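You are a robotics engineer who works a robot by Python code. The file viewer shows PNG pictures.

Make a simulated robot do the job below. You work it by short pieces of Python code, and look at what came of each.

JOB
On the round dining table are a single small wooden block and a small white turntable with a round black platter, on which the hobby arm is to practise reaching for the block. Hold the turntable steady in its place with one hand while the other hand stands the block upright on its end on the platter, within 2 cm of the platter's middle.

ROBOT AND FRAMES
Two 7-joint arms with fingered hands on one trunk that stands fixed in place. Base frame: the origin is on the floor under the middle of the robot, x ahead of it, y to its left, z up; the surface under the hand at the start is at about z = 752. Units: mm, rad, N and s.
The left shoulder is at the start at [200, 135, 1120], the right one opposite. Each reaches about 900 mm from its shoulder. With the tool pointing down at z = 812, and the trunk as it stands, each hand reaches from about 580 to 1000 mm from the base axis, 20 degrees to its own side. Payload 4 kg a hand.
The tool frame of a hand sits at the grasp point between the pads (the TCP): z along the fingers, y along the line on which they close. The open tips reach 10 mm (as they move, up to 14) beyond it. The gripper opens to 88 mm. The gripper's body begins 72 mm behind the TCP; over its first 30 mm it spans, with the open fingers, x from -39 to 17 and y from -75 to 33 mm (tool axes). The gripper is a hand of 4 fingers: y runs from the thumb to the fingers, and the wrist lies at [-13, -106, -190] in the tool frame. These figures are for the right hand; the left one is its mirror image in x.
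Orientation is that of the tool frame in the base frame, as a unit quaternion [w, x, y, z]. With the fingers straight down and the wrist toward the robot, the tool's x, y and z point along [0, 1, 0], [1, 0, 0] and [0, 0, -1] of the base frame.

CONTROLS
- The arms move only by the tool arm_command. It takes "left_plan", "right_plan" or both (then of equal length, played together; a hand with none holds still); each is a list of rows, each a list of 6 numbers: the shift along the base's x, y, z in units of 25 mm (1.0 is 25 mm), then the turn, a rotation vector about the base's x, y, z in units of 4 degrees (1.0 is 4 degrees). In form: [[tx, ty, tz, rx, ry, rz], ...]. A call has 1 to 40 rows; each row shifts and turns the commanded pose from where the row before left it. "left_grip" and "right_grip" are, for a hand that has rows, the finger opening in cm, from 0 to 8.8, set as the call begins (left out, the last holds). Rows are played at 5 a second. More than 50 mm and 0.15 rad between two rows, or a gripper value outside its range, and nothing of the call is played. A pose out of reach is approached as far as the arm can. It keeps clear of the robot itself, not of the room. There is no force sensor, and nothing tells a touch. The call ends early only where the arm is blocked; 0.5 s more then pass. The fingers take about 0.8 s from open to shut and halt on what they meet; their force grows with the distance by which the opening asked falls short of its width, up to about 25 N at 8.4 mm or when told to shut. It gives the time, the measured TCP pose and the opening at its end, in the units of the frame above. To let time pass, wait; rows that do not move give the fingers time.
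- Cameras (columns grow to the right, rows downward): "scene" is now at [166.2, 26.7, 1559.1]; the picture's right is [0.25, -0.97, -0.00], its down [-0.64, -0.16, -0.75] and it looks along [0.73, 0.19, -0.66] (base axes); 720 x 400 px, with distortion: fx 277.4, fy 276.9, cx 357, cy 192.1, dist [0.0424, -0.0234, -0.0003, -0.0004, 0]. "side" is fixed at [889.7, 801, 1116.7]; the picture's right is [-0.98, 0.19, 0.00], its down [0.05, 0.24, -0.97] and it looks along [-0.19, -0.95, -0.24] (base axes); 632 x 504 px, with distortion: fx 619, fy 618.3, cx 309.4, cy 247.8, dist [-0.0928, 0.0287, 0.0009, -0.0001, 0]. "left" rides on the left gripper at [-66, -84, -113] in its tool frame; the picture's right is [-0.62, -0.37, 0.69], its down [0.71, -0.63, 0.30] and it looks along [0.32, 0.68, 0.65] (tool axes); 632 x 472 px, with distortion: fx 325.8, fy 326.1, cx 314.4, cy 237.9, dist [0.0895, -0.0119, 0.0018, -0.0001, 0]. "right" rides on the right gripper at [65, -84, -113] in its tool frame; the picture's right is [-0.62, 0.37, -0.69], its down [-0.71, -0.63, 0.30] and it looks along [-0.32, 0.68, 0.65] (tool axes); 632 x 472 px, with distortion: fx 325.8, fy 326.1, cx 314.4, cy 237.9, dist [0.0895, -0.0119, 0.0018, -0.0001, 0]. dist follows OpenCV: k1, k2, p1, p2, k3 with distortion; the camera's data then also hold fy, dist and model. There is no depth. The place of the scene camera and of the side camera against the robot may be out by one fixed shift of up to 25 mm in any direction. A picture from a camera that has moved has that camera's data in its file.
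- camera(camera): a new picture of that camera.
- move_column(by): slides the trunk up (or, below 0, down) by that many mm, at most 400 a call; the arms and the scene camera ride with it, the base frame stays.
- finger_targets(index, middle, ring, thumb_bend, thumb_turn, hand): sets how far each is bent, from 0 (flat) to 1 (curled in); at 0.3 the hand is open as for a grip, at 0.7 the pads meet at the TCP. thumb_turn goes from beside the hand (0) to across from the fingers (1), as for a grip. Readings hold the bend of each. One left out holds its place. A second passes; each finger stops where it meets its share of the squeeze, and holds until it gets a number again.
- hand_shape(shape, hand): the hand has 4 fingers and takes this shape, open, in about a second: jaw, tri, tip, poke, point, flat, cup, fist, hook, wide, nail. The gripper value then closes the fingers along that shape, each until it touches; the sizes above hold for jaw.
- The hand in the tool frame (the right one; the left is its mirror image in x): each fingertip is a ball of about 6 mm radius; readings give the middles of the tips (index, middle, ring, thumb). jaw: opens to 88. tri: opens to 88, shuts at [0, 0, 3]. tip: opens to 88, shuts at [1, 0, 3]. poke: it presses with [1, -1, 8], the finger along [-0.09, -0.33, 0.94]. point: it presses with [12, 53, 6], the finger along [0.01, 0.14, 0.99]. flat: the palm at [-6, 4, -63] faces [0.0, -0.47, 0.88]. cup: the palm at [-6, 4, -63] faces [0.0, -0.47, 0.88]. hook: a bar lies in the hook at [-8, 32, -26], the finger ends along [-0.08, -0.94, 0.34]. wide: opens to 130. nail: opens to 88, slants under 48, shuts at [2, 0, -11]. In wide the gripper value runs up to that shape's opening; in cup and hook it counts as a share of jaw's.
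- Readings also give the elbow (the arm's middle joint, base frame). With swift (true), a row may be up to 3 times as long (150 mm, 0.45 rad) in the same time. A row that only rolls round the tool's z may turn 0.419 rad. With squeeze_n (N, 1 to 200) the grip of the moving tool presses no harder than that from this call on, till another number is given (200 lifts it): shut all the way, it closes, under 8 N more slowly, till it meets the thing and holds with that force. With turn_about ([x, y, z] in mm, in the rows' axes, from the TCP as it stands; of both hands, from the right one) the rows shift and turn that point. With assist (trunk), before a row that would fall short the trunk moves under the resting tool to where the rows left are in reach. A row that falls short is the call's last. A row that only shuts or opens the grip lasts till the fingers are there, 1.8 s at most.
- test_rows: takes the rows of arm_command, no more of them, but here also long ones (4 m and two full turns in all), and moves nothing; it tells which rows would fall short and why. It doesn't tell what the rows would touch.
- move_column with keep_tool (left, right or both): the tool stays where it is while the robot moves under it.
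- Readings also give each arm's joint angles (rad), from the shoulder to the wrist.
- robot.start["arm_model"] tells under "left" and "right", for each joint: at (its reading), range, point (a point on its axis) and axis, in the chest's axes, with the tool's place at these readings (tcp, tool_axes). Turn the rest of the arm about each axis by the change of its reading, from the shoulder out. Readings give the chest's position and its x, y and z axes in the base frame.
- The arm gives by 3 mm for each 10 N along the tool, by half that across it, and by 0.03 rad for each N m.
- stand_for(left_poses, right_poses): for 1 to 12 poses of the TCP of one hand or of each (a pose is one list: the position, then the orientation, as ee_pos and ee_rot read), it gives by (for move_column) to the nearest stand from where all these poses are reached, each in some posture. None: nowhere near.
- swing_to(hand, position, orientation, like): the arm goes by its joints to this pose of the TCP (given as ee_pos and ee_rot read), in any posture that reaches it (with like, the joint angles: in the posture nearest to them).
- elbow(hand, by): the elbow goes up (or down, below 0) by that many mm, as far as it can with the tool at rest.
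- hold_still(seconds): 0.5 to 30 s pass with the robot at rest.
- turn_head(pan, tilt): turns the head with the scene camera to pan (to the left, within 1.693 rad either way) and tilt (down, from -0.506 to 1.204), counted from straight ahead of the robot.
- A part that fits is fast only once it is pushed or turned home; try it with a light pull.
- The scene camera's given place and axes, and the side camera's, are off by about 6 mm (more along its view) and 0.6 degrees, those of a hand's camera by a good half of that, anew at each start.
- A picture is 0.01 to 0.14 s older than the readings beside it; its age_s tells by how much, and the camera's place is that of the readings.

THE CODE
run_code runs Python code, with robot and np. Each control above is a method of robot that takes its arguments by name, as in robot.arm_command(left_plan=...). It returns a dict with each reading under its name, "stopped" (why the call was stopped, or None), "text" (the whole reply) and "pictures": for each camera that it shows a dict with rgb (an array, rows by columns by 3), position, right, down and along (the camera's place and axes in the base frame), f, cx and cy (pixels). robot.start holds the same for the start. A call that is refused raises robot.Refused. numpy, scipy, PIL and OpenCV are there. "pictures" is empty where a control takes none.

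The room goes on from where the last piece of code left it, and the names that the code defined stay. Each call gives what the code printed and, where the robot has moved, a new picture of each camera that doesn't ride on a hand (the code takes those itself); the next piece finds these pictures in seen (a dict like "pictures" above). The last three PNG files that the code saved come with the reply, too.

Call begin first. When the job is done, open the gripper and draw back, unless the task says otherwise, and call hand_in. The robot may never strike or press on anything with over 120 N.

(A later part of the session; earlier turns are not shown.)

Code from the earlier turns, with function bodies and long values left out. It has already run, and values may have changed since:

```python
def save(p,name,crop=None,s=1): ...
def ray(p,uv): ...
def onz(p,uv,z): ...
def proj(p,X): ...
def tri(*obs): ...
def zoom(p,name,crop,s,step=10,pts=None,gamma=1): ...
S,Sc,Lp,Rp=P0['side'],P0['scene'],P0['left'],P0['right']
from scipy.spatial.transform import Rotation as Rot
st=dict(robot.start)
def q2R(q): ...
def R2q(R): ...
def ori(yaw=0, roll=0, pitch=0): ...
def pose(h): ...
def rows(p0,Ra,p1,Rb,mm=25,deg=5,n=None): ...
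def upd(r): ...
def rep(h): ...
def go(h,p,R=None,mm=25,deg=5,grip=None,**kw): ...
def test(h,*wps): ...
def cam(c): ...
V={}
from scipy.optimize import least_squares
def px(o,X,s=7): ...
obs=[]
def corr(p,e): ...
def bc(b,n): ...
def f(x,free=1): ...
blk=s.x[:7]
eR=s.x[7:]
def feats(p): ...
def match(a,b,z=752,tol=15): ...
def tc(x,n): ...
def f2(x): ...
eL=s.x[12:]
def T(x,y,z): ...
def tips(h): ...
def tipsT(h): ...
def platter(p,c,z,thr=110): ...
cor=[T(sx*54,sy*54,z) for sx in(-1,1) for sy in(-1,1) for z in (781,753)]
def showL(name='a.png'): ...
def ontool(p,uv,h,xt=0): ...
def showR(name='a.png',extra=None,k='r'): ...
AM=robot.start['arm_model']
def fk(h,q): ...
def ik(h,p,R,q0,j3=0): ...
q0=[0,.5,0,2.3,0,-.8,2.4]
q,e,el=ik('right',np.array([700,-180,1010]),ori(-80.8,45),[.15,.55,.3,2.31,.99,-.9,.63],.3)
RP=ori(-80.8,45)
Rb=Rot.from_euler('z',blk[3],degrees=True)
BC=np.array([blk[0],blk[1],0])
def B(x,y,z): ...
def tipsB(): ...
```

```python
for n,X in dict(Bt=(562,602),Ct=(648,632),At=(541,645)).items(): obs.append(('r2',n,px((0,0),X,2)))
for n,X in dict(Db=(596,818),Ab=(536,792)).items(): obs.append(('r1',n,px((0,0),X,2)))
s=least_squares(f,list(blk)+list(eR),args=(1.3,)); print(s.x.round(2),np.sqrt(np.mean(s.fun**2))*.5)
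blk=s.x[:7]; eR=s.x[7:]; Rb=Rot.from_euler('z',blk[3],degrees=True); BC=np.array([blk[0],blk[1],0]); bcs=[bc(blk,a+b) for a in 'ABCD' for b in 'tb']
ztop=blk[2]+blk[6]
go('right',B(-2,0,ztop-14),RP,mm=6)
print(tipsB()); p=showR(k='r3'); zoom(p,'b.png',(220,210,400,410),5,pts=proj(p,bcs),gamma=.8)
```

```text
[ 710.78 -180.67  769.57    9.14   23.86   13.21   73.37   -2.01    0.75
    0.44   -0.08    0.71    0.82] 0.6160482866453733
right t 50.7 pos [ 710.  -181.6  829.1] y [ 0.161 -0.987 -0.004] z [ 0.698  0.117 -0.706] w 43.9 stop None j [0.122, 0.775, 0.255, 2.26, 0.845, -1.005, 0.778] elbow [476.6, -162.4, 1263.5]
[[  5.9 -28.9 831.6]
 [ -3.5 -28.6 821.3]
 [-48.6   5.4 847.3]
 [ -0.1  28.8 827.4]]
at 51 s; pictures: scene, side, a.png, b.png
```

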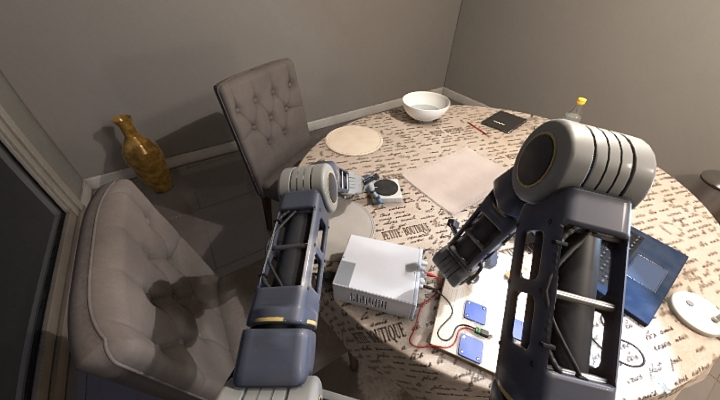

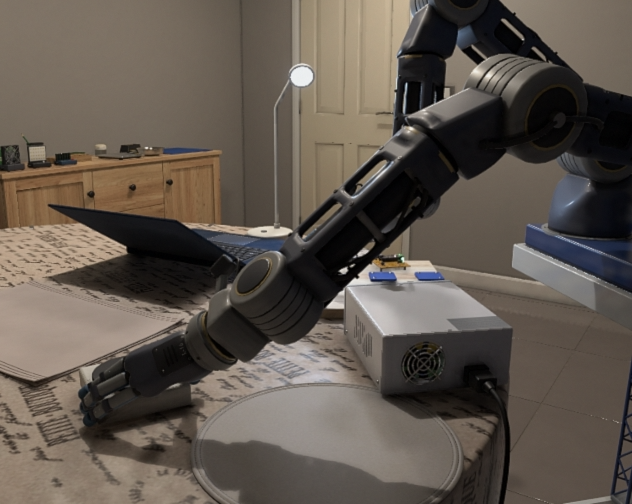

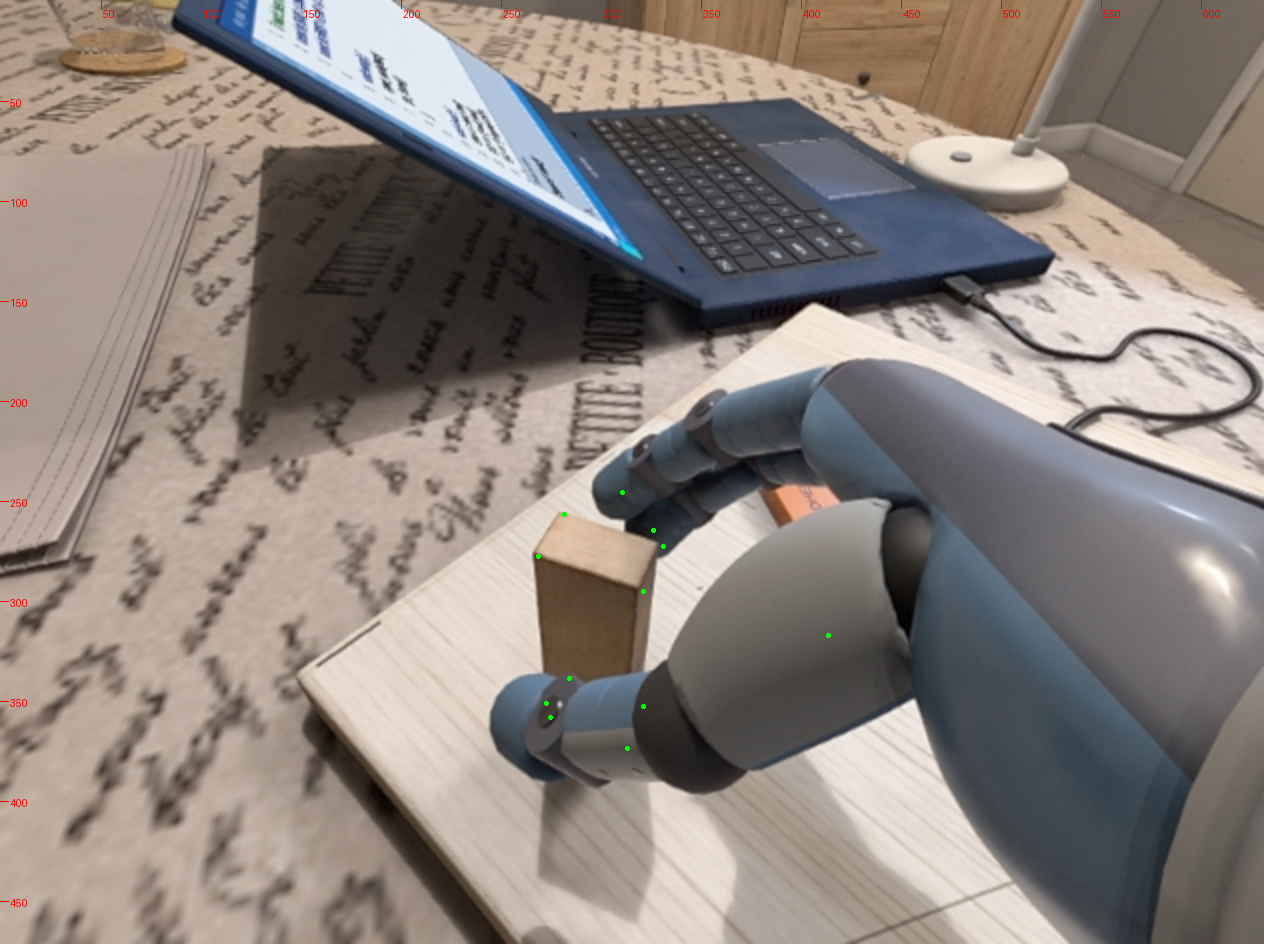

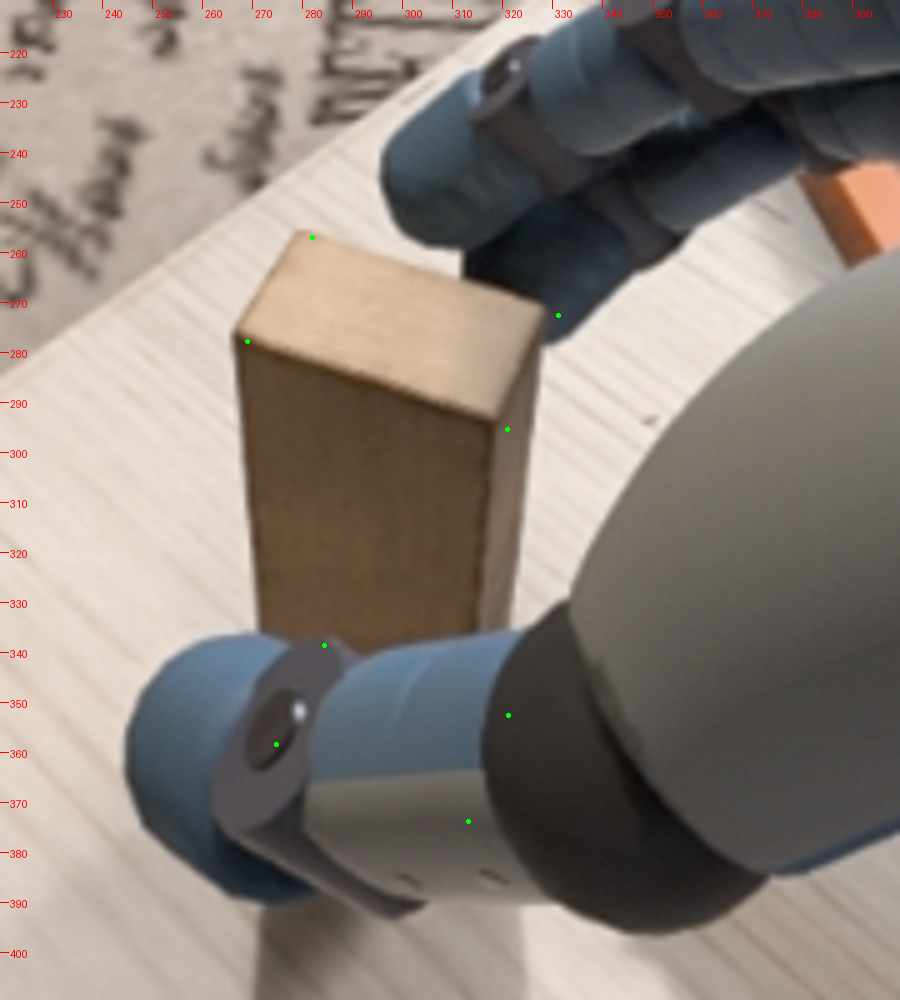

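```python
r=upd(robot.arm_command(right_plan=[[0]*6],right_grip=2.4,squeeze_n=7)); print(st['right_width'],tipsB())
p=showR(k='r4'); zoom(p,'a.png',(220,210,400,410),5,pts=proj(p,bcs),gamma=.8)
r=upd(robot.arm_command(right_plan=[[0]*6],right_grip=0,squeeze_n=7)); print(st['right_width'],tipsB())
V['r5']=cam('right'); p=corr(V['r5'],eR); zoom(p,'b.png',(220,210,400,410),5,pts=proj(p,bcs),gamma=.8)
rep('right'); rep('left'); print(st['left_fingertips'])
```

```text
24.5 [[  6.7 -18.1 832.7]
 [ -3.6 -19.5 822.2]
 [-48.6   5.3 847.6]
 [  0.1  18.3 827.9]]
11.1 [[  6.3 -11.4 832.1]
 [ -4.3 -10.7 821.9]
 [-49.2   4.4 847.7]
 [  1.3  11.8 827.9]]
right t 53.1 pos [ 709.9 -181.7  829.4] y [ 0.161 -0.987 -0.004] z [ 0.698  0.117 -0.706] w 11.1 stop None j [0.124, 0.773, 0.255, 2.26, 0.846, -1.005, 0.778] elbow [476.8, -159.9, 1261.6]
left t 53.1 pos [954.1 124.5 774.7] y [ 0.937  0.348 -0.026] z [ 0.22  -0.648 -0.729] w 109.8 stop None j [0.236, 1.283, 0.206, 1.052, 1.504, 0.314, -0.997] elbow [546.0, 208.6, 1098.2]
[[-6.4, 68.2, -7.9], [8.9, 66.7, -5.8], [25.1, 70.0, -9.5], [5.5, -57.4, -3.6]]
at 53 s; pictures: scene, side, a.png, b.png
```

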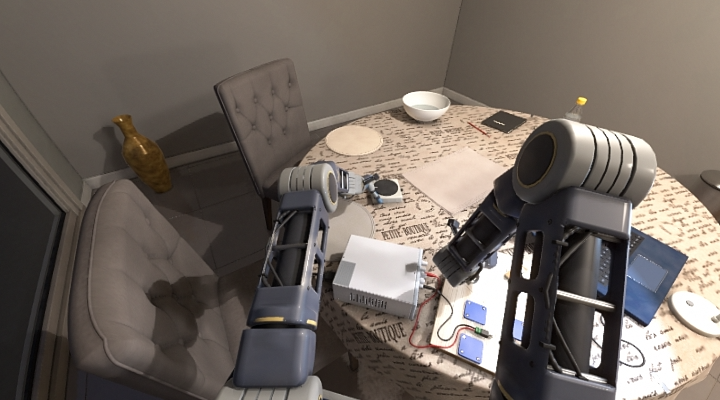

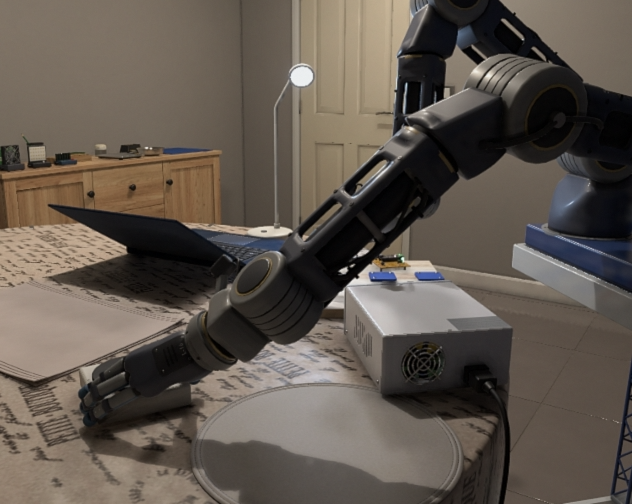

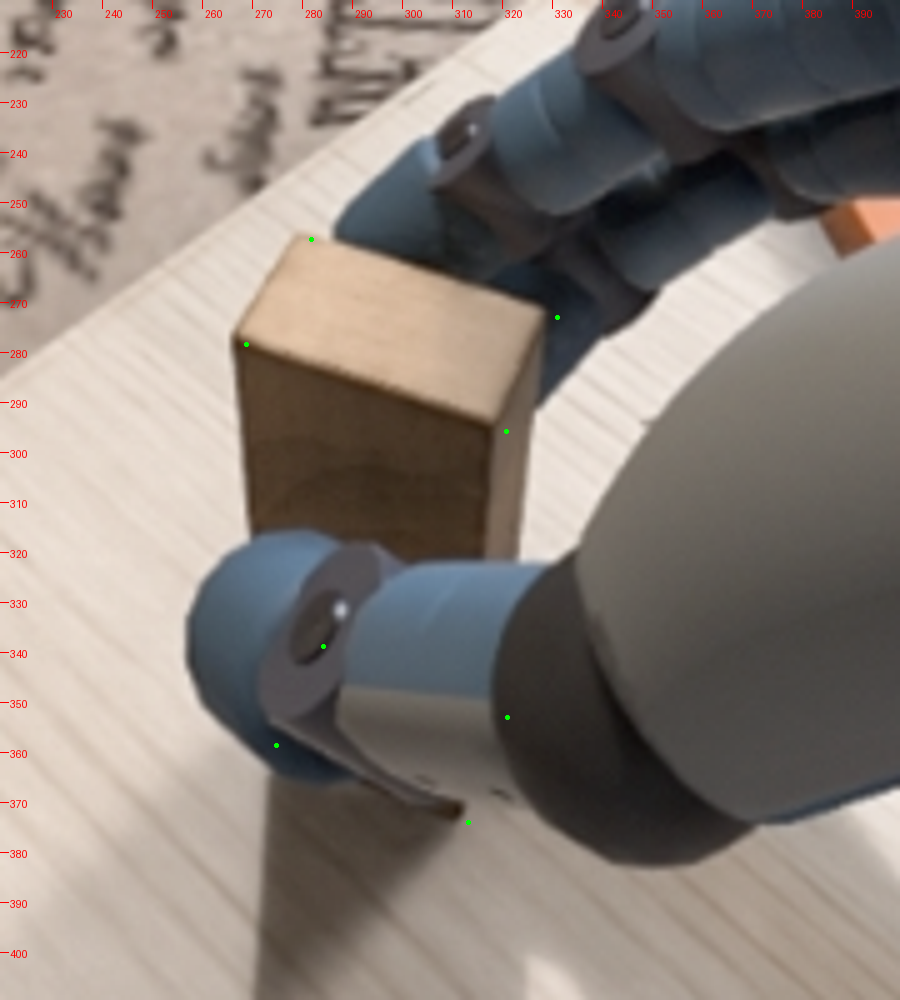

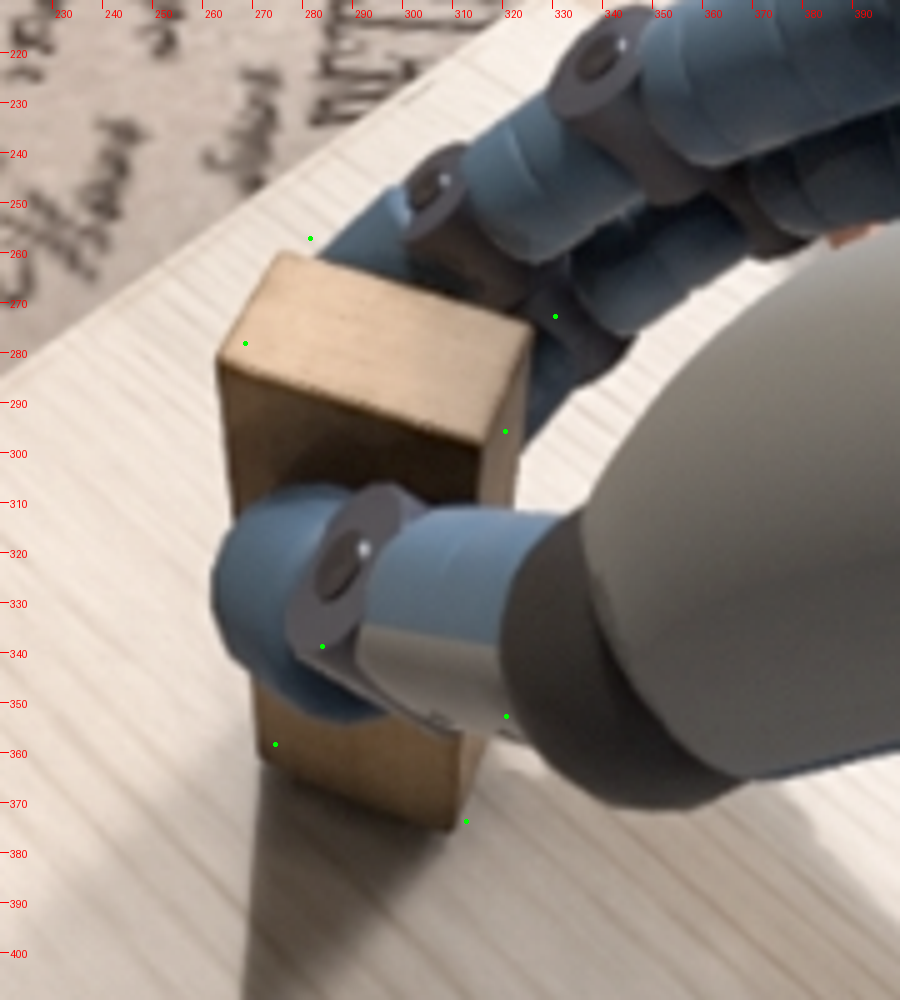

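```python
gp,gR=pose('right')
go('right',gp+[0,0,15],mm=5)
go('right',gp+[0,0,75],mm=15)
V['r6']=cam('right'); p=corr(V['r6'],eR); zoom(p,'a.png',(220,210,400,410),5,gamma=.8)
```

```text
right t 54.2 pos [ 709.  -180.1  845.1] y [ 0.161 -0.987 -0.004] z [ 0.698  0.117 -0.706] w 10.3 stop None j [0.122, 0.728, 0.258, 2.269, 0.873, -0.977, 0.75] elbow [464.7, -159.2, 1270.6]
right t 55.6 pos [ 709.5 -182.4  903.4] y [ 0.161 -0.987 -0.004] z [ 0.698  0.117 -0.706] w 10.2 stop None j [0.122, 0.55, 0.255, 2.285, 0.986, -0.859, 0.616] elbow [419.7, -152.2, 1317.7]
at 56 s; pictures: scene, side, a.png
```

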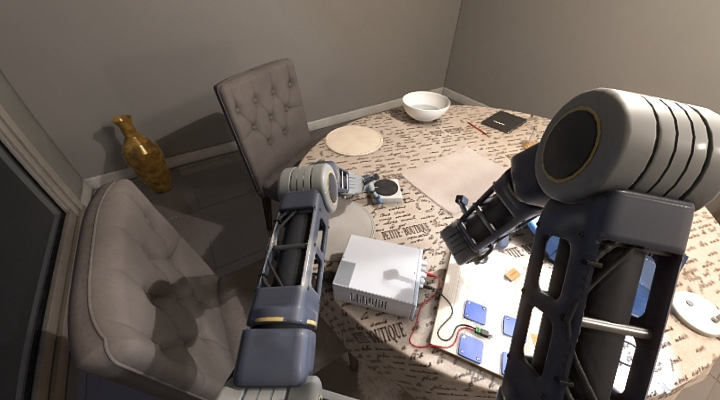

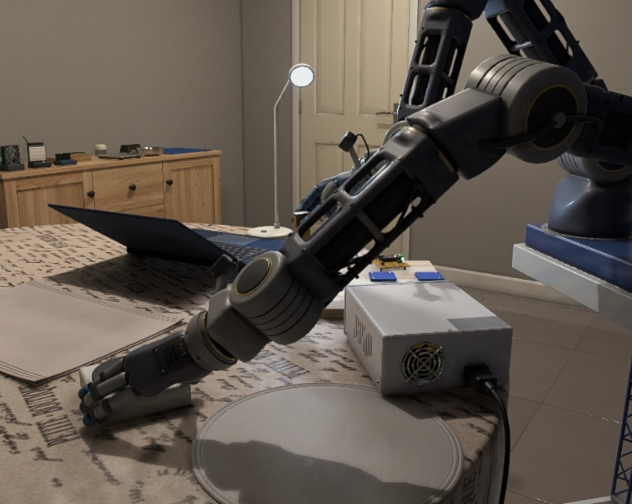

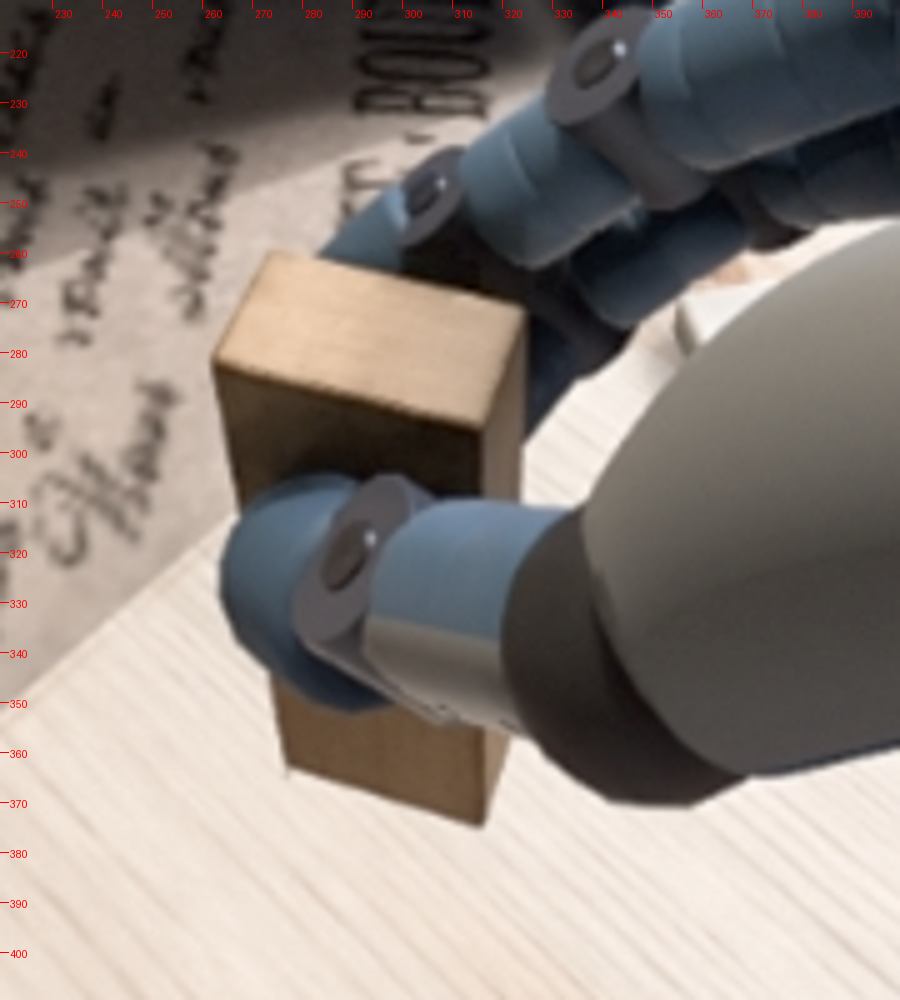

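```python
o5=(220,210)
for n,X in dict(Bt=(298,230),Ct=(547,310),Dt=(497,421),At=(233,333)).items(): obs.append(('r3',n,px(o5,X,5)))
obs.append(('r4','Db',px(o5,(462,822),5)))
s=least_squares(f,list(blk)+list(eR),args=(1.3,)); print(s.x.round(2),np.sqrt(np.mean(s.fun**2))*.5)
blk=s.x[:7]; eR=s.x[7:]
def loc(n): return bc([0,0,0,0]+list(blk[4:7]),n)
def pnp(p,d,x0):
    g=lambda x: np.concatenate([proj(p,x[:3]+Rot.from_euler('xyz',x[3:],degrees=True).apply(loc(n)))[0]-px(o5,X,5) for n,X in d.items()])
    s=least_squares(g,x0); return s.x,np.sqrt(np.mean(s.fun**2))
print('r5',pnp(corr(V['r5'],eR),dict(Bt=(279,252),Ct=(531,324),Dt=(483,444),At=(215,356),Ab=(259,757),Db=(453,831)),[711,-180,770,0,0,9]))
x6,e=pnp(corr(V['r6'],eR),dict(Bt=(271,252),Ct=(527,311),Dt=(484,429),At=(212,357),Ab=(288,766),Db=(484,828)),[711,-180,845,0,0,9]); print(x6.round(1),e)
print('laptop corner',tri((corr(V['r1'],eR),px((0,0),(256,238),2)),(corr(V['r3'],eR),px((0,0),(174,22),2)),(corr(Rp,eR),(319,144))))
P,R=pose('right'); inh_p=R.inv().apply(x6[:3]-P); inh_R=R.inv()*Rot.from_euler('xyz',x6[3:],degrees=True); print(inh_p)
go('right',[850,-20,905],ori(-35,45),mm=18,deg=4)
p=showR(k='r7',extra=cor); rep('left')
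```

```text
[ 710.73 -180.56  770.08    8.84   23.68   13.05   73.73   -0.56    0.81
    1.45   -0.13    0.45    1.07] 0.6750058847360143
r5 (array([ 711.32857195, -178.74339061,  770.35452113,   -0.63705837,
         -0.21509258,   10.44234218]), np.float64(0.25603969775677826))
[ 706.3 -181.1  845.3   -0.9    2.8   12.3] 0.3311073083775221
laptop corner (array([ 918.2, -258.6,  896.8]), [0.1, 0.2, 0.1])
[-43.23882546  -1.53698473  38.99670658]
right t 58.3 pos [851.5 -21.6 905.5] y [ 0.819 -0.573  0.004] z [ 0.405  0.575 -0.711] w 10.2 stop None j [0.176, 0.782, 0.41, 1.792, 0.382, -0.401, 0.424] elbow [476.8, -170.0, 1262.8]
left t 58.3 pos [954.1 124.6 774.7] y [ 0.937  0.348 -0.026] z [ 0.22  -0.648 -0.729] w 110.1 stop None j [0.236, 1.283, 0.206, 1.054, 1.503, 0.314, -0.997] elbow [546.0, 208.6, 1098.2]
at 58 s; pictures: scene, side, a.png
```

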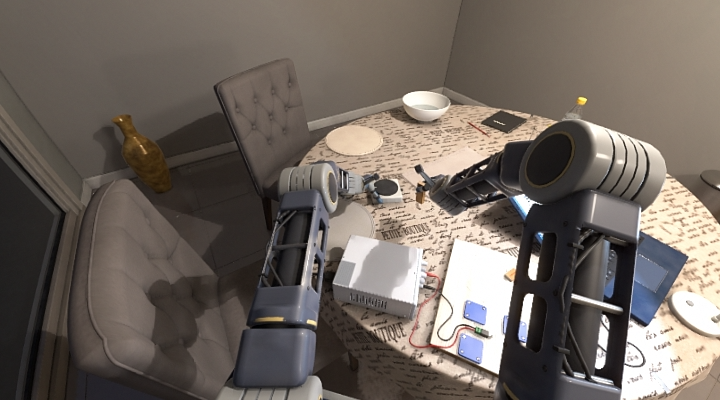

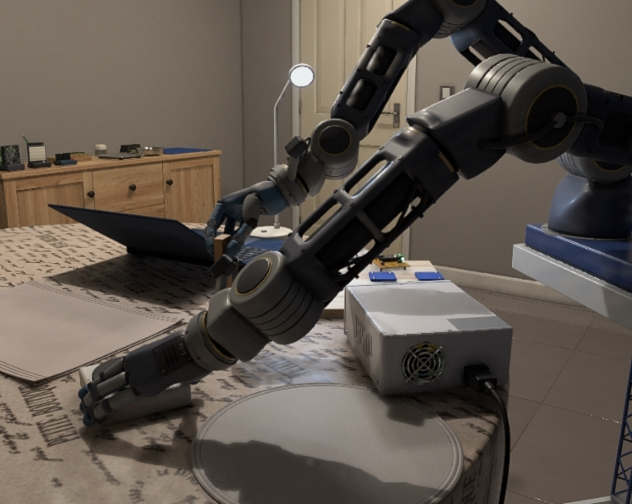

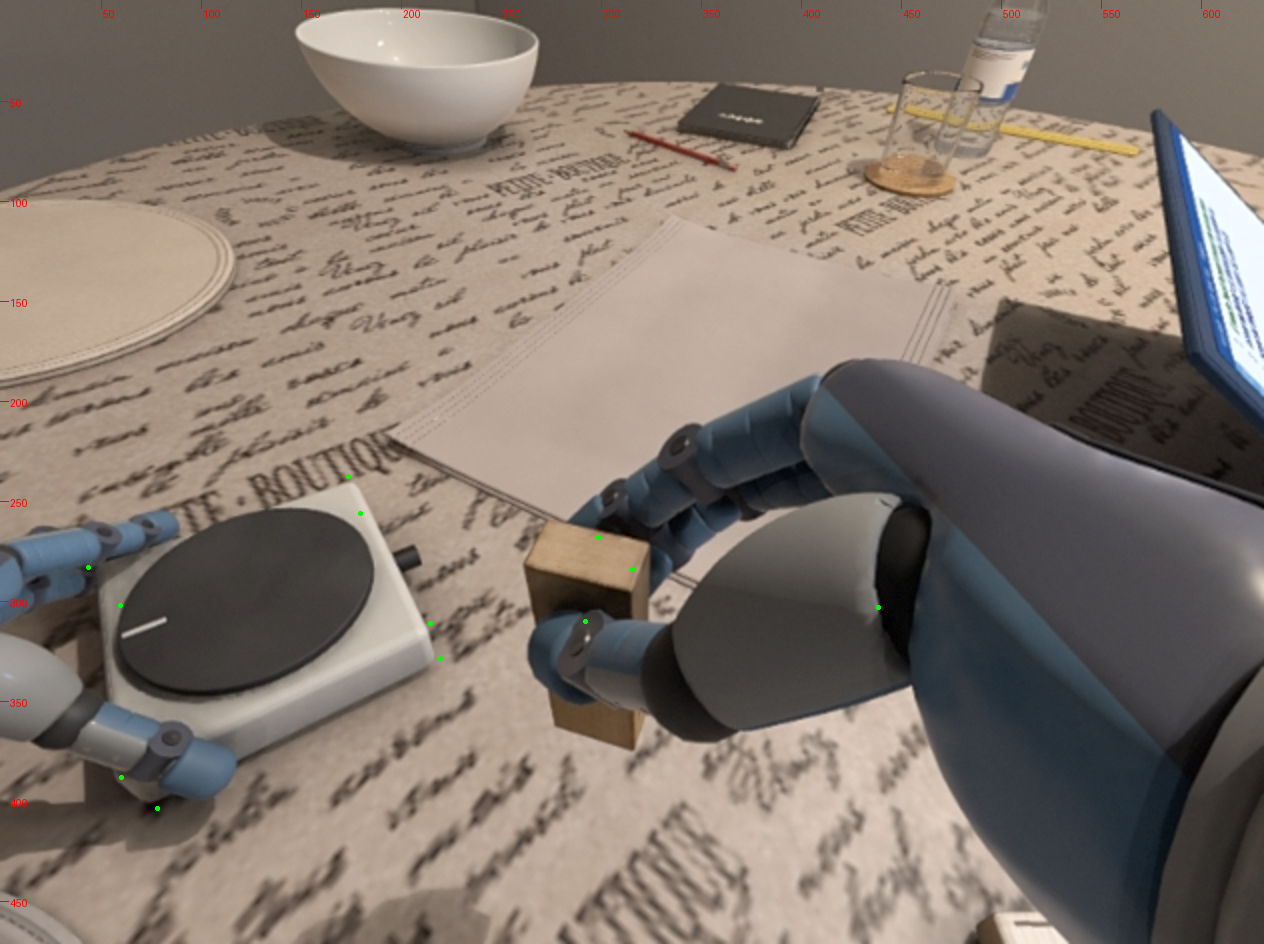

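```python
def handfor(bottom,yaw):
    Rw=Rot.from_euler('z',yaw,degrees=True); Rh=Rw*inh_R.inv(); return np.array(bottom)-Rh.apply(inh_p),Rh
PC=np.array([969.5,104.5,0])
P,R=handfor(PC+[0,0,835],82); print(P)
test('right',(P,R),handfor(PC+[0,0,788],82))
go('right',P,R,mm=15,deg=3)
P,R=handfor(PC+[0,0,812],82); go('right',P,R,mm=6,deg=3)
def bnow():
    P,R=pose('right'); return [P+R.apply(inh_p+inh_R.apply(loc(a+b))) for a in 'ABCD' for b in 'tb']
p=showR(k='r8b',extra=bnow()+cor); zoom(p,'b.png',(220,210,400,410),5,pts=proj(p,bnow()),gamma=.8)
V['l8']=cam('left'); pl=corr(V['l8'],eL); zoom(pl,'c.png',(230,0,570,400),3,20,pts=proj(pl,bnow()+[PC+[0,0,789]]),gamma=.8)
rep('left')
```

```text
[972.36151751 104.09982647 893.17519275]
every row is in reach
right fingertips at the last pose, as now bent (base frame): [[982.0, 110.0, 848.0], [981.0, 101.0, 837.0], [958.0, 53.0, 865.0], [960.0, 109.0, 844.0]]
right t 61.3 pos [972.7 105.6 890.3] y [ 0.98  -0.195 -0.03 ] z [ 0.125  0.732 -0.67 ] w 10.3 stop None j [0.014, 1.25, 0.52, 0.838, 0.182, 0.243, 0.281] elbow [550.1, -119.7, 1112.2]
right t 62.6 pos [972.8 104.  871.2] y [ 0.982 -0.188 -0.025] z [ 0.123  0.735 -0.667] w 10.2 stop None j [0.035, 1.292, 0.565, 0.838, 0.173, 0.216, 0.23] elbow [554.2, -128.4, 1102.3]
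left t 62.6 pos [954.1 124.6 774.8] y [ 0.937  0.348 -0.026] z [ 0.22  -0.648 -0.729] w 109.9 stop None j [0.236, 1.281, 0.206, 1.054, 1.503, 0.314, -0.997] elbow [546.0, 208.6, 1098.2]
at 63 s; pictures: scene, side, a.png, b.png, c.png
```

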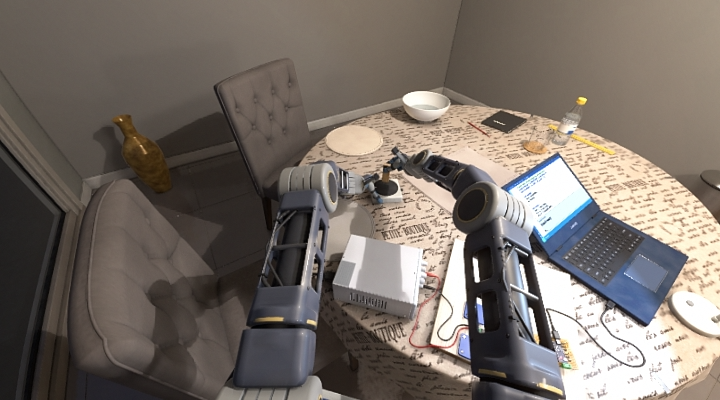

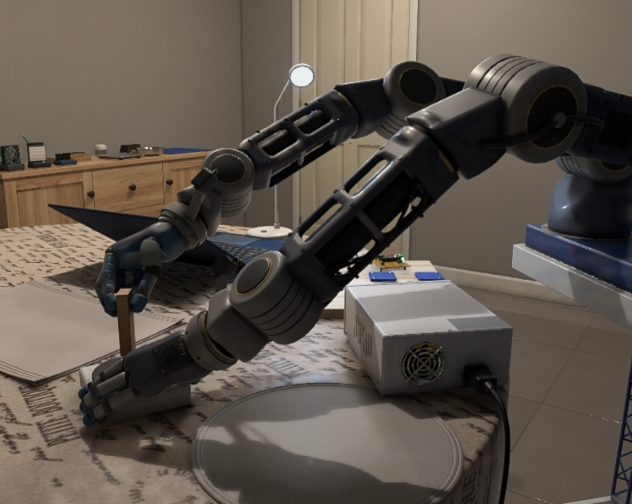

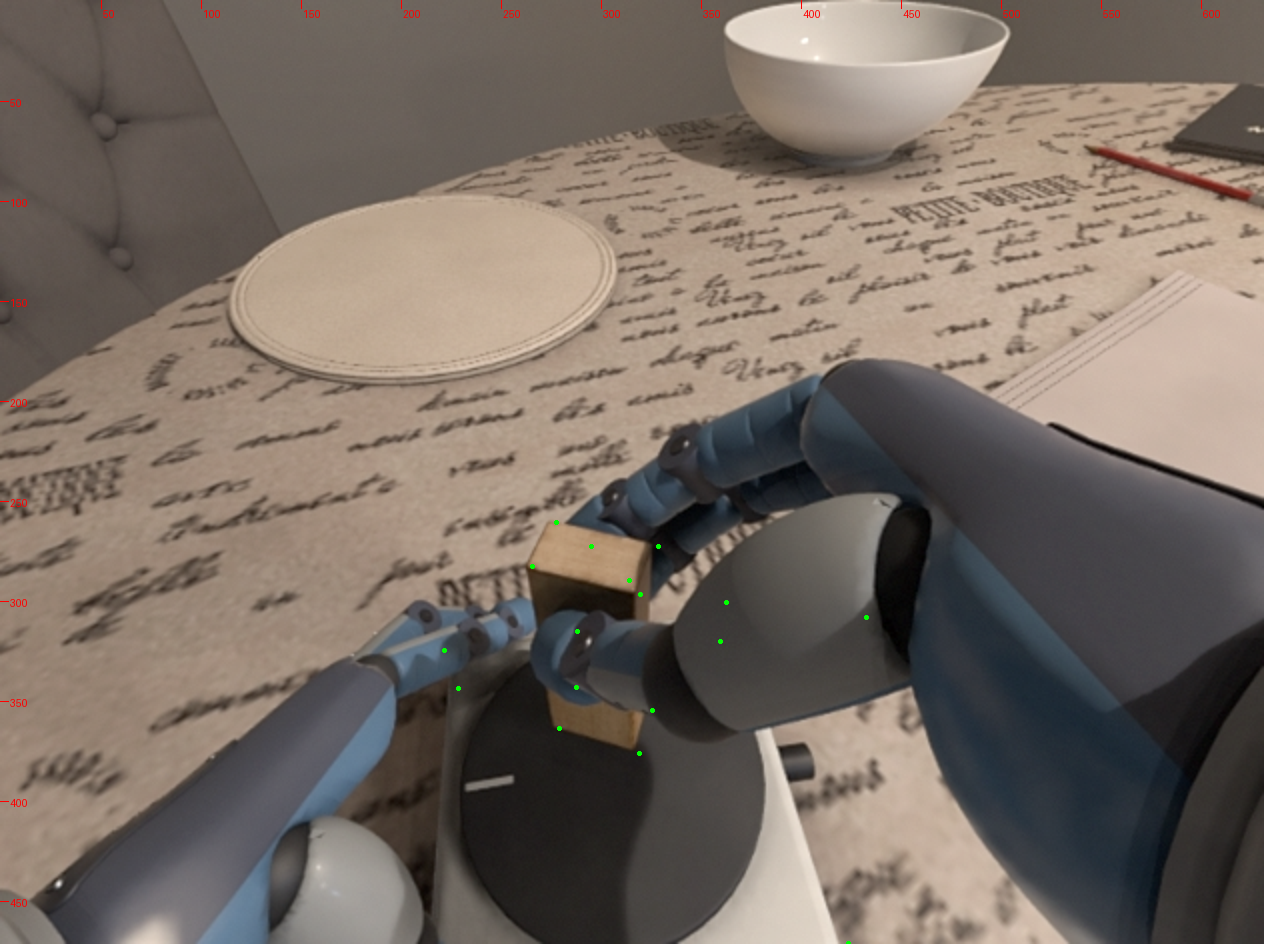

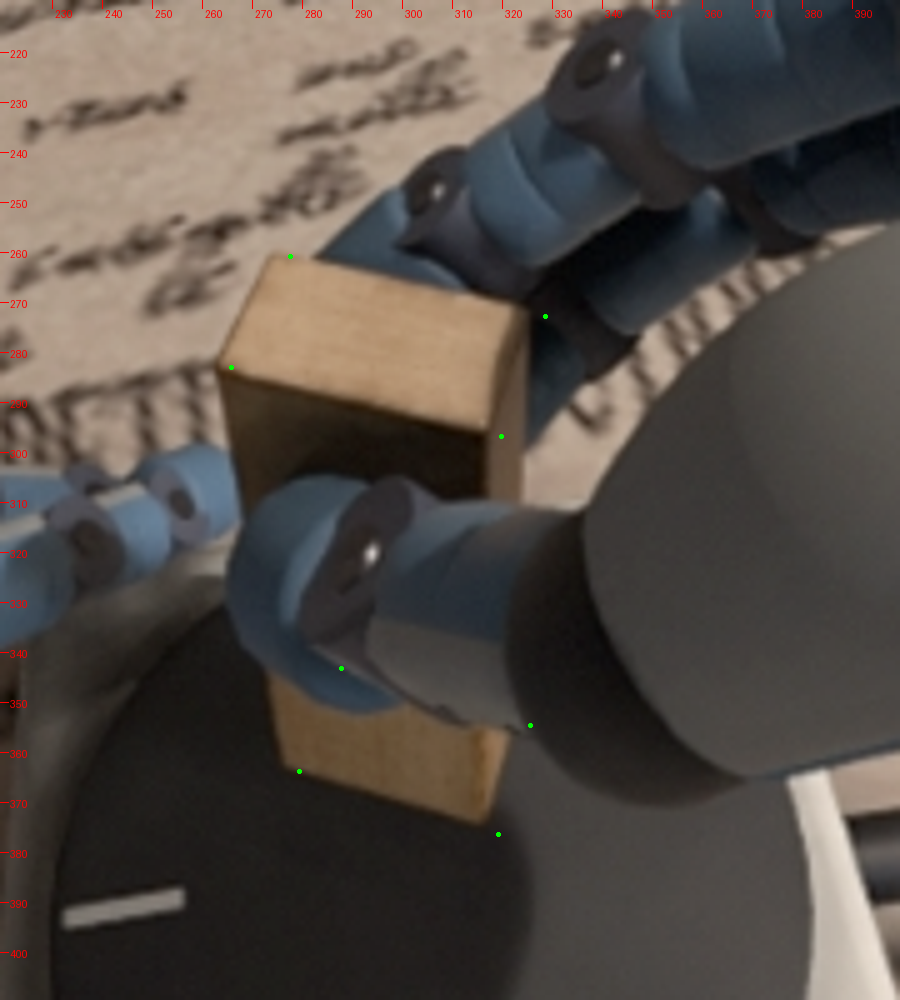

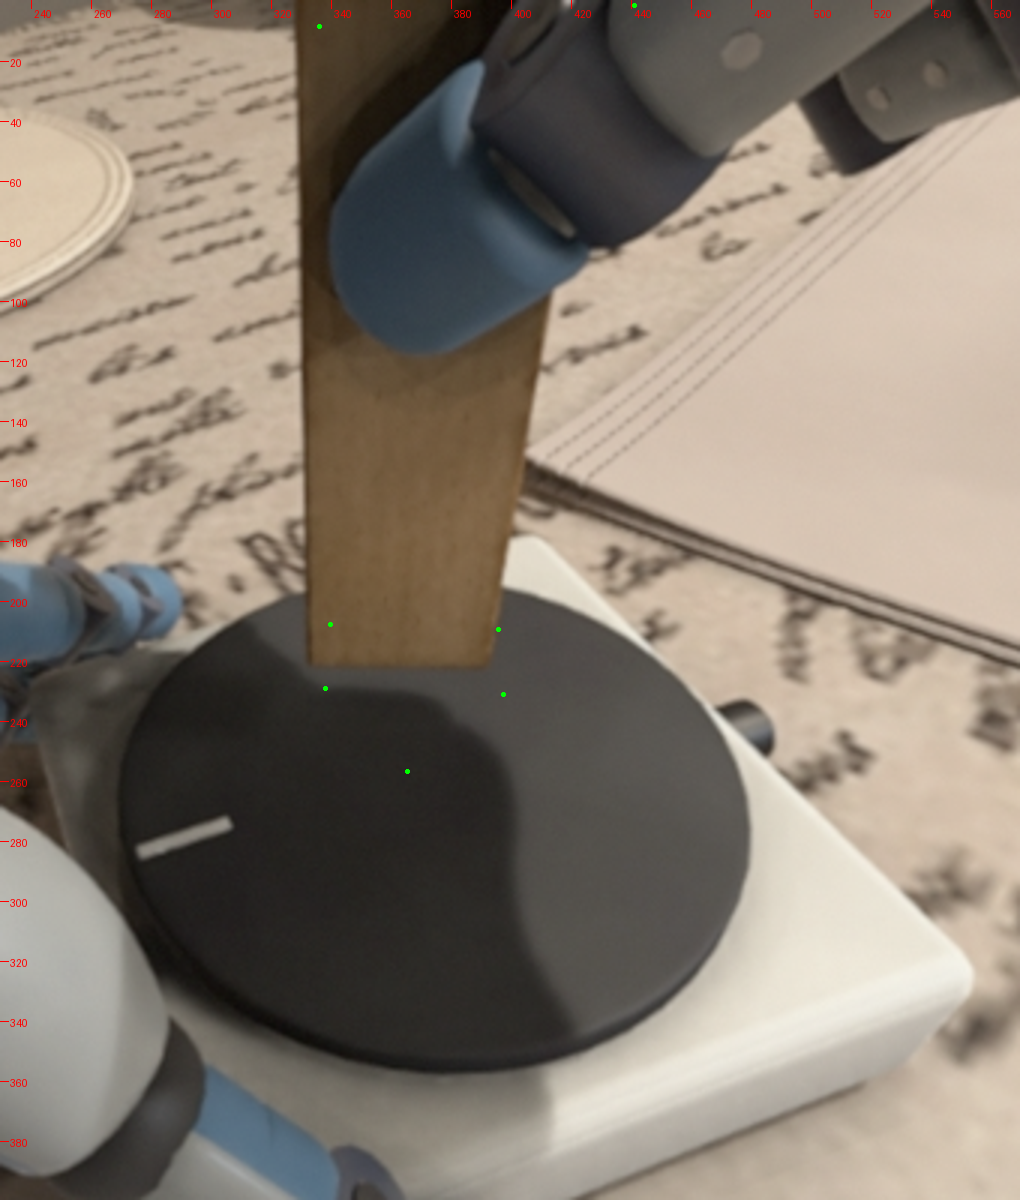

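```python
pr=corr(V['r8b'],eR); o3=(230,0)
for n,a,b in [('mo',(63,918),(138,852)),('mi',(184,897),(231,823)),('Ab',(286,765),(309,666)),('Db',(484,825),(490,668))]:
    print(n,tri((pr,px(o5,a,5)),(pl,px(o3,b,3))))
print(np.array(bnow()).round(1))
# platter centre from rim points
rimL=[(119,800),(150,690),(240,620),(520,591),(640,642),(730,750),(751,840),(700,968),(580,1040),(450,1060),(300,1020),(180,930)]
for z in (787,789,791):
    W=np.array([onz(pl,px(o3,u,3),z)[:2] for u in rimL]); a=least_squares(lambda y:np.linalg.norm(W-y[:2],axis=1)-y[2],[969,104,47]).x
    W=np.array([onz(pr,px((0,0),u,2),z)[:2] for u in [(461,790),(480,715),(520,670),(757,740),(765,790),(750,860),(715,910),(680,938),(530,930),(480,870)]]); b=least_squares(lambda y:np.linalg.norm(W-y[:2],axis=1)-y[2],[969,104,47]).x
    print(z,a.round(1),b.round(1))
sd=cam('side'); off=np.array([0,0,0]); zoom(sd,'a.png',(70,240,210,400),6,10,pts=proj(sd,bnow()),gamma=.7)
```

```text
mo (array([952.1, 144.4, 795.6]), [0.5, 0.5])
mi (array([956.8, 131.4, 794.8]), [0.5, 0.5])
Ab (array([963.6, 118.8, 818.3]), [0.8, 0.8])
Db (array([960.7,  95.8, 818.6]), [0.8, 0.8])
[[965.1 116.9 886.8]
 [965.  117.4 813.1]
 [978.  115.1 886.8]
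 [978.  115.6 813.1]
 [974.8  91.7 886.7]
 [974.7  92.1 812.9]
 [961.9  93.5 886.7]
 [961.8  93.9 813. ]]
787 [972.7 102.1  48. ] [968.6 103.2  46.6]
789 [971.  102.4  47.2] [967.8 103.   46.2]
791 [969.3 102.8  46.4] [967.  102.8  45.7]
at 63 s; pictures: a.png
```

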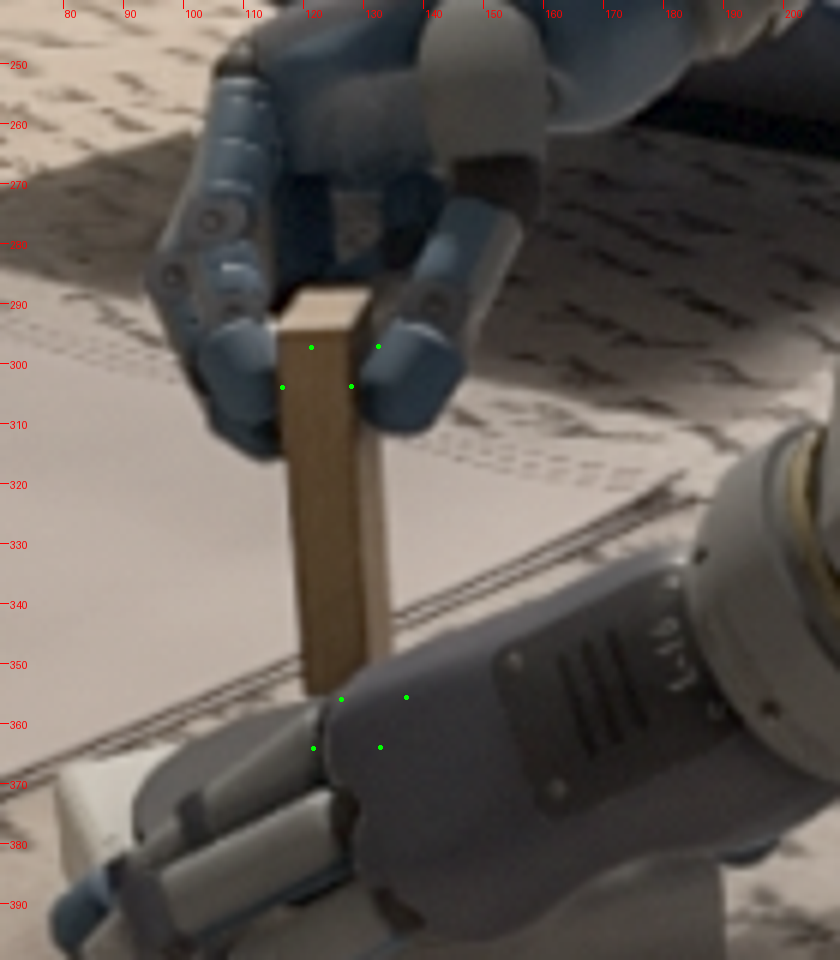

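```python
def edge(p):
    a=p['rgb'].astype(float); w=(a[:,:,0]-a[:,:,2])[200:320,350:375].mean(1)
    hi=np.median(w[:15]); lo=np.median(w[-15:]); th=(hi+lo)/2
    i=np.max(np.nonzero(w>th)[0]); return round(200+i+(w[i]-th)/(w[i]-w[i+1]),2)
print(edge(V['l8']))
def dz(d,n=1,dx=0,dy=0):
    upd(robot.arm_command(right_plan=[[dx/25/n,dy/25/n,d/25/n,0,0,0]]*n)); l=cam('left'); print(st['right_ee_pos'],st['right_width'],edge(l)); return l
l=dz(-12,4,-.7,-1.2); l=dz(-6,3); l=dz(-2.5,2)
zoom(l,'a.png',(230,0,570,400),3,20,gamma=.8)
```

```text
221.85
[971.5, 103.3, 859.1] 10.2 243.73
[970.2, 103.2, 852.9] 10.2 252.51
[970.1, 101.7, 851.5] 10.2 255.41
at 66 s; pictures: scene, side, a.png
```

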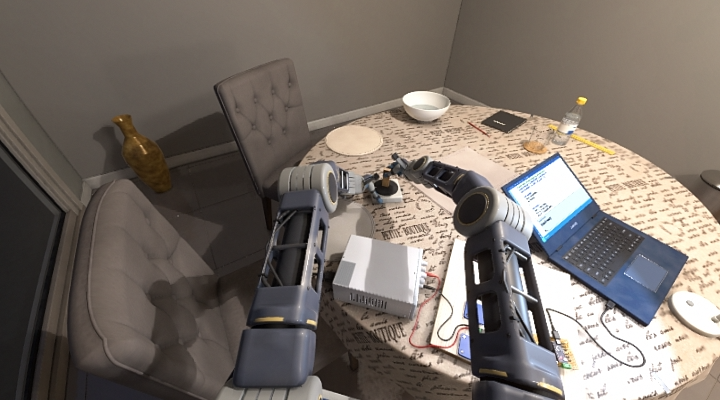

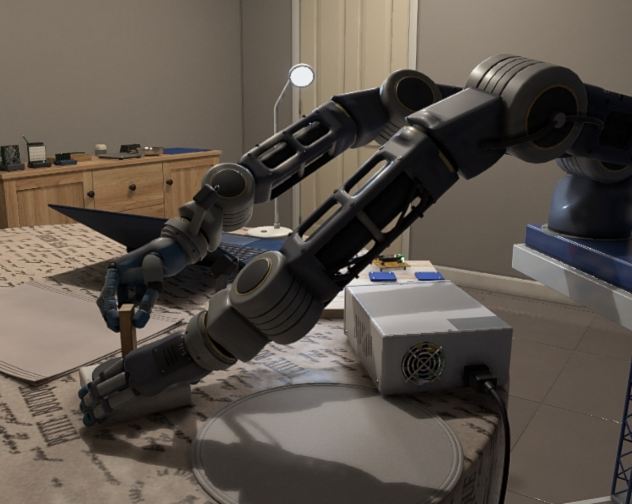

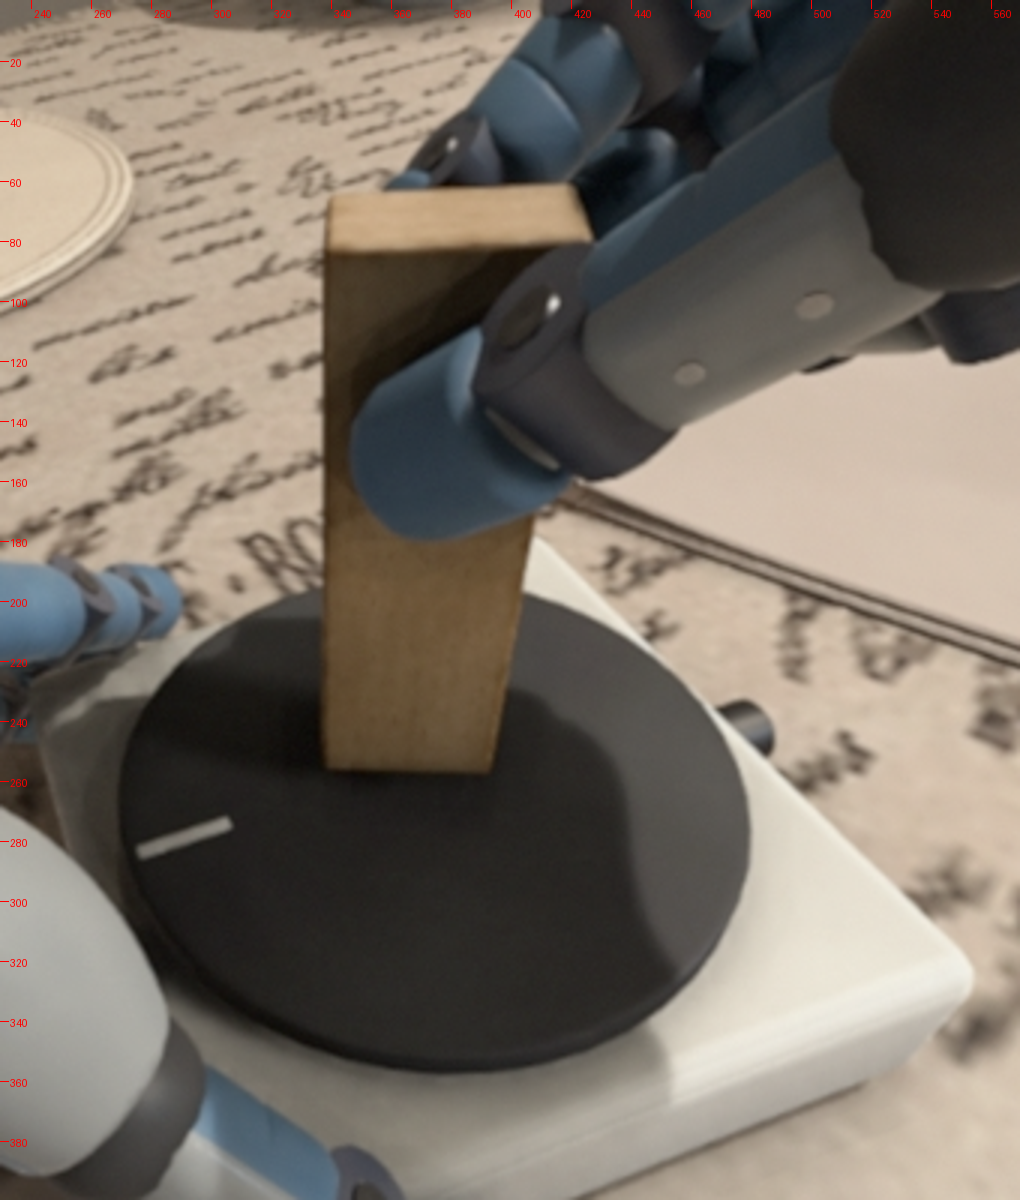

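```python
e0=edge(l); still=0
for i in range(6):
    l=dz(-1.1,1); e1=edge(l)
    if e1-e0<0.35: still+=1
    else: still=0
    e0=e1
    if still>=1 and i>=2: break
zoom(l,'a.png',(230,0,570,400),3,20,gamma=.8)
V['r9']=cam('right'); zoom(V['r9'],'b.png',(220,210,400,410),5,gamma=.8)
print(st['left_width'],st['left_fingertips'])
```

```text
[970.5, 102.8, 850.7] 10.2 257.21
[970.0, 103.2, 849.8] 10.2 258.7
[970.4, 102.8, 847.9] 10.2 260.12
[972.3, 103.5, 848.9] 10.4 260.27
109.9 [[-6.1, 68.2, -6.9], [8.9, 66.7, -5.8], [25.1, 70.0, -9.5], [5.5, -57.4, -3.6]]
at 67 s; pictures: scene, side, a.png, b.png
```

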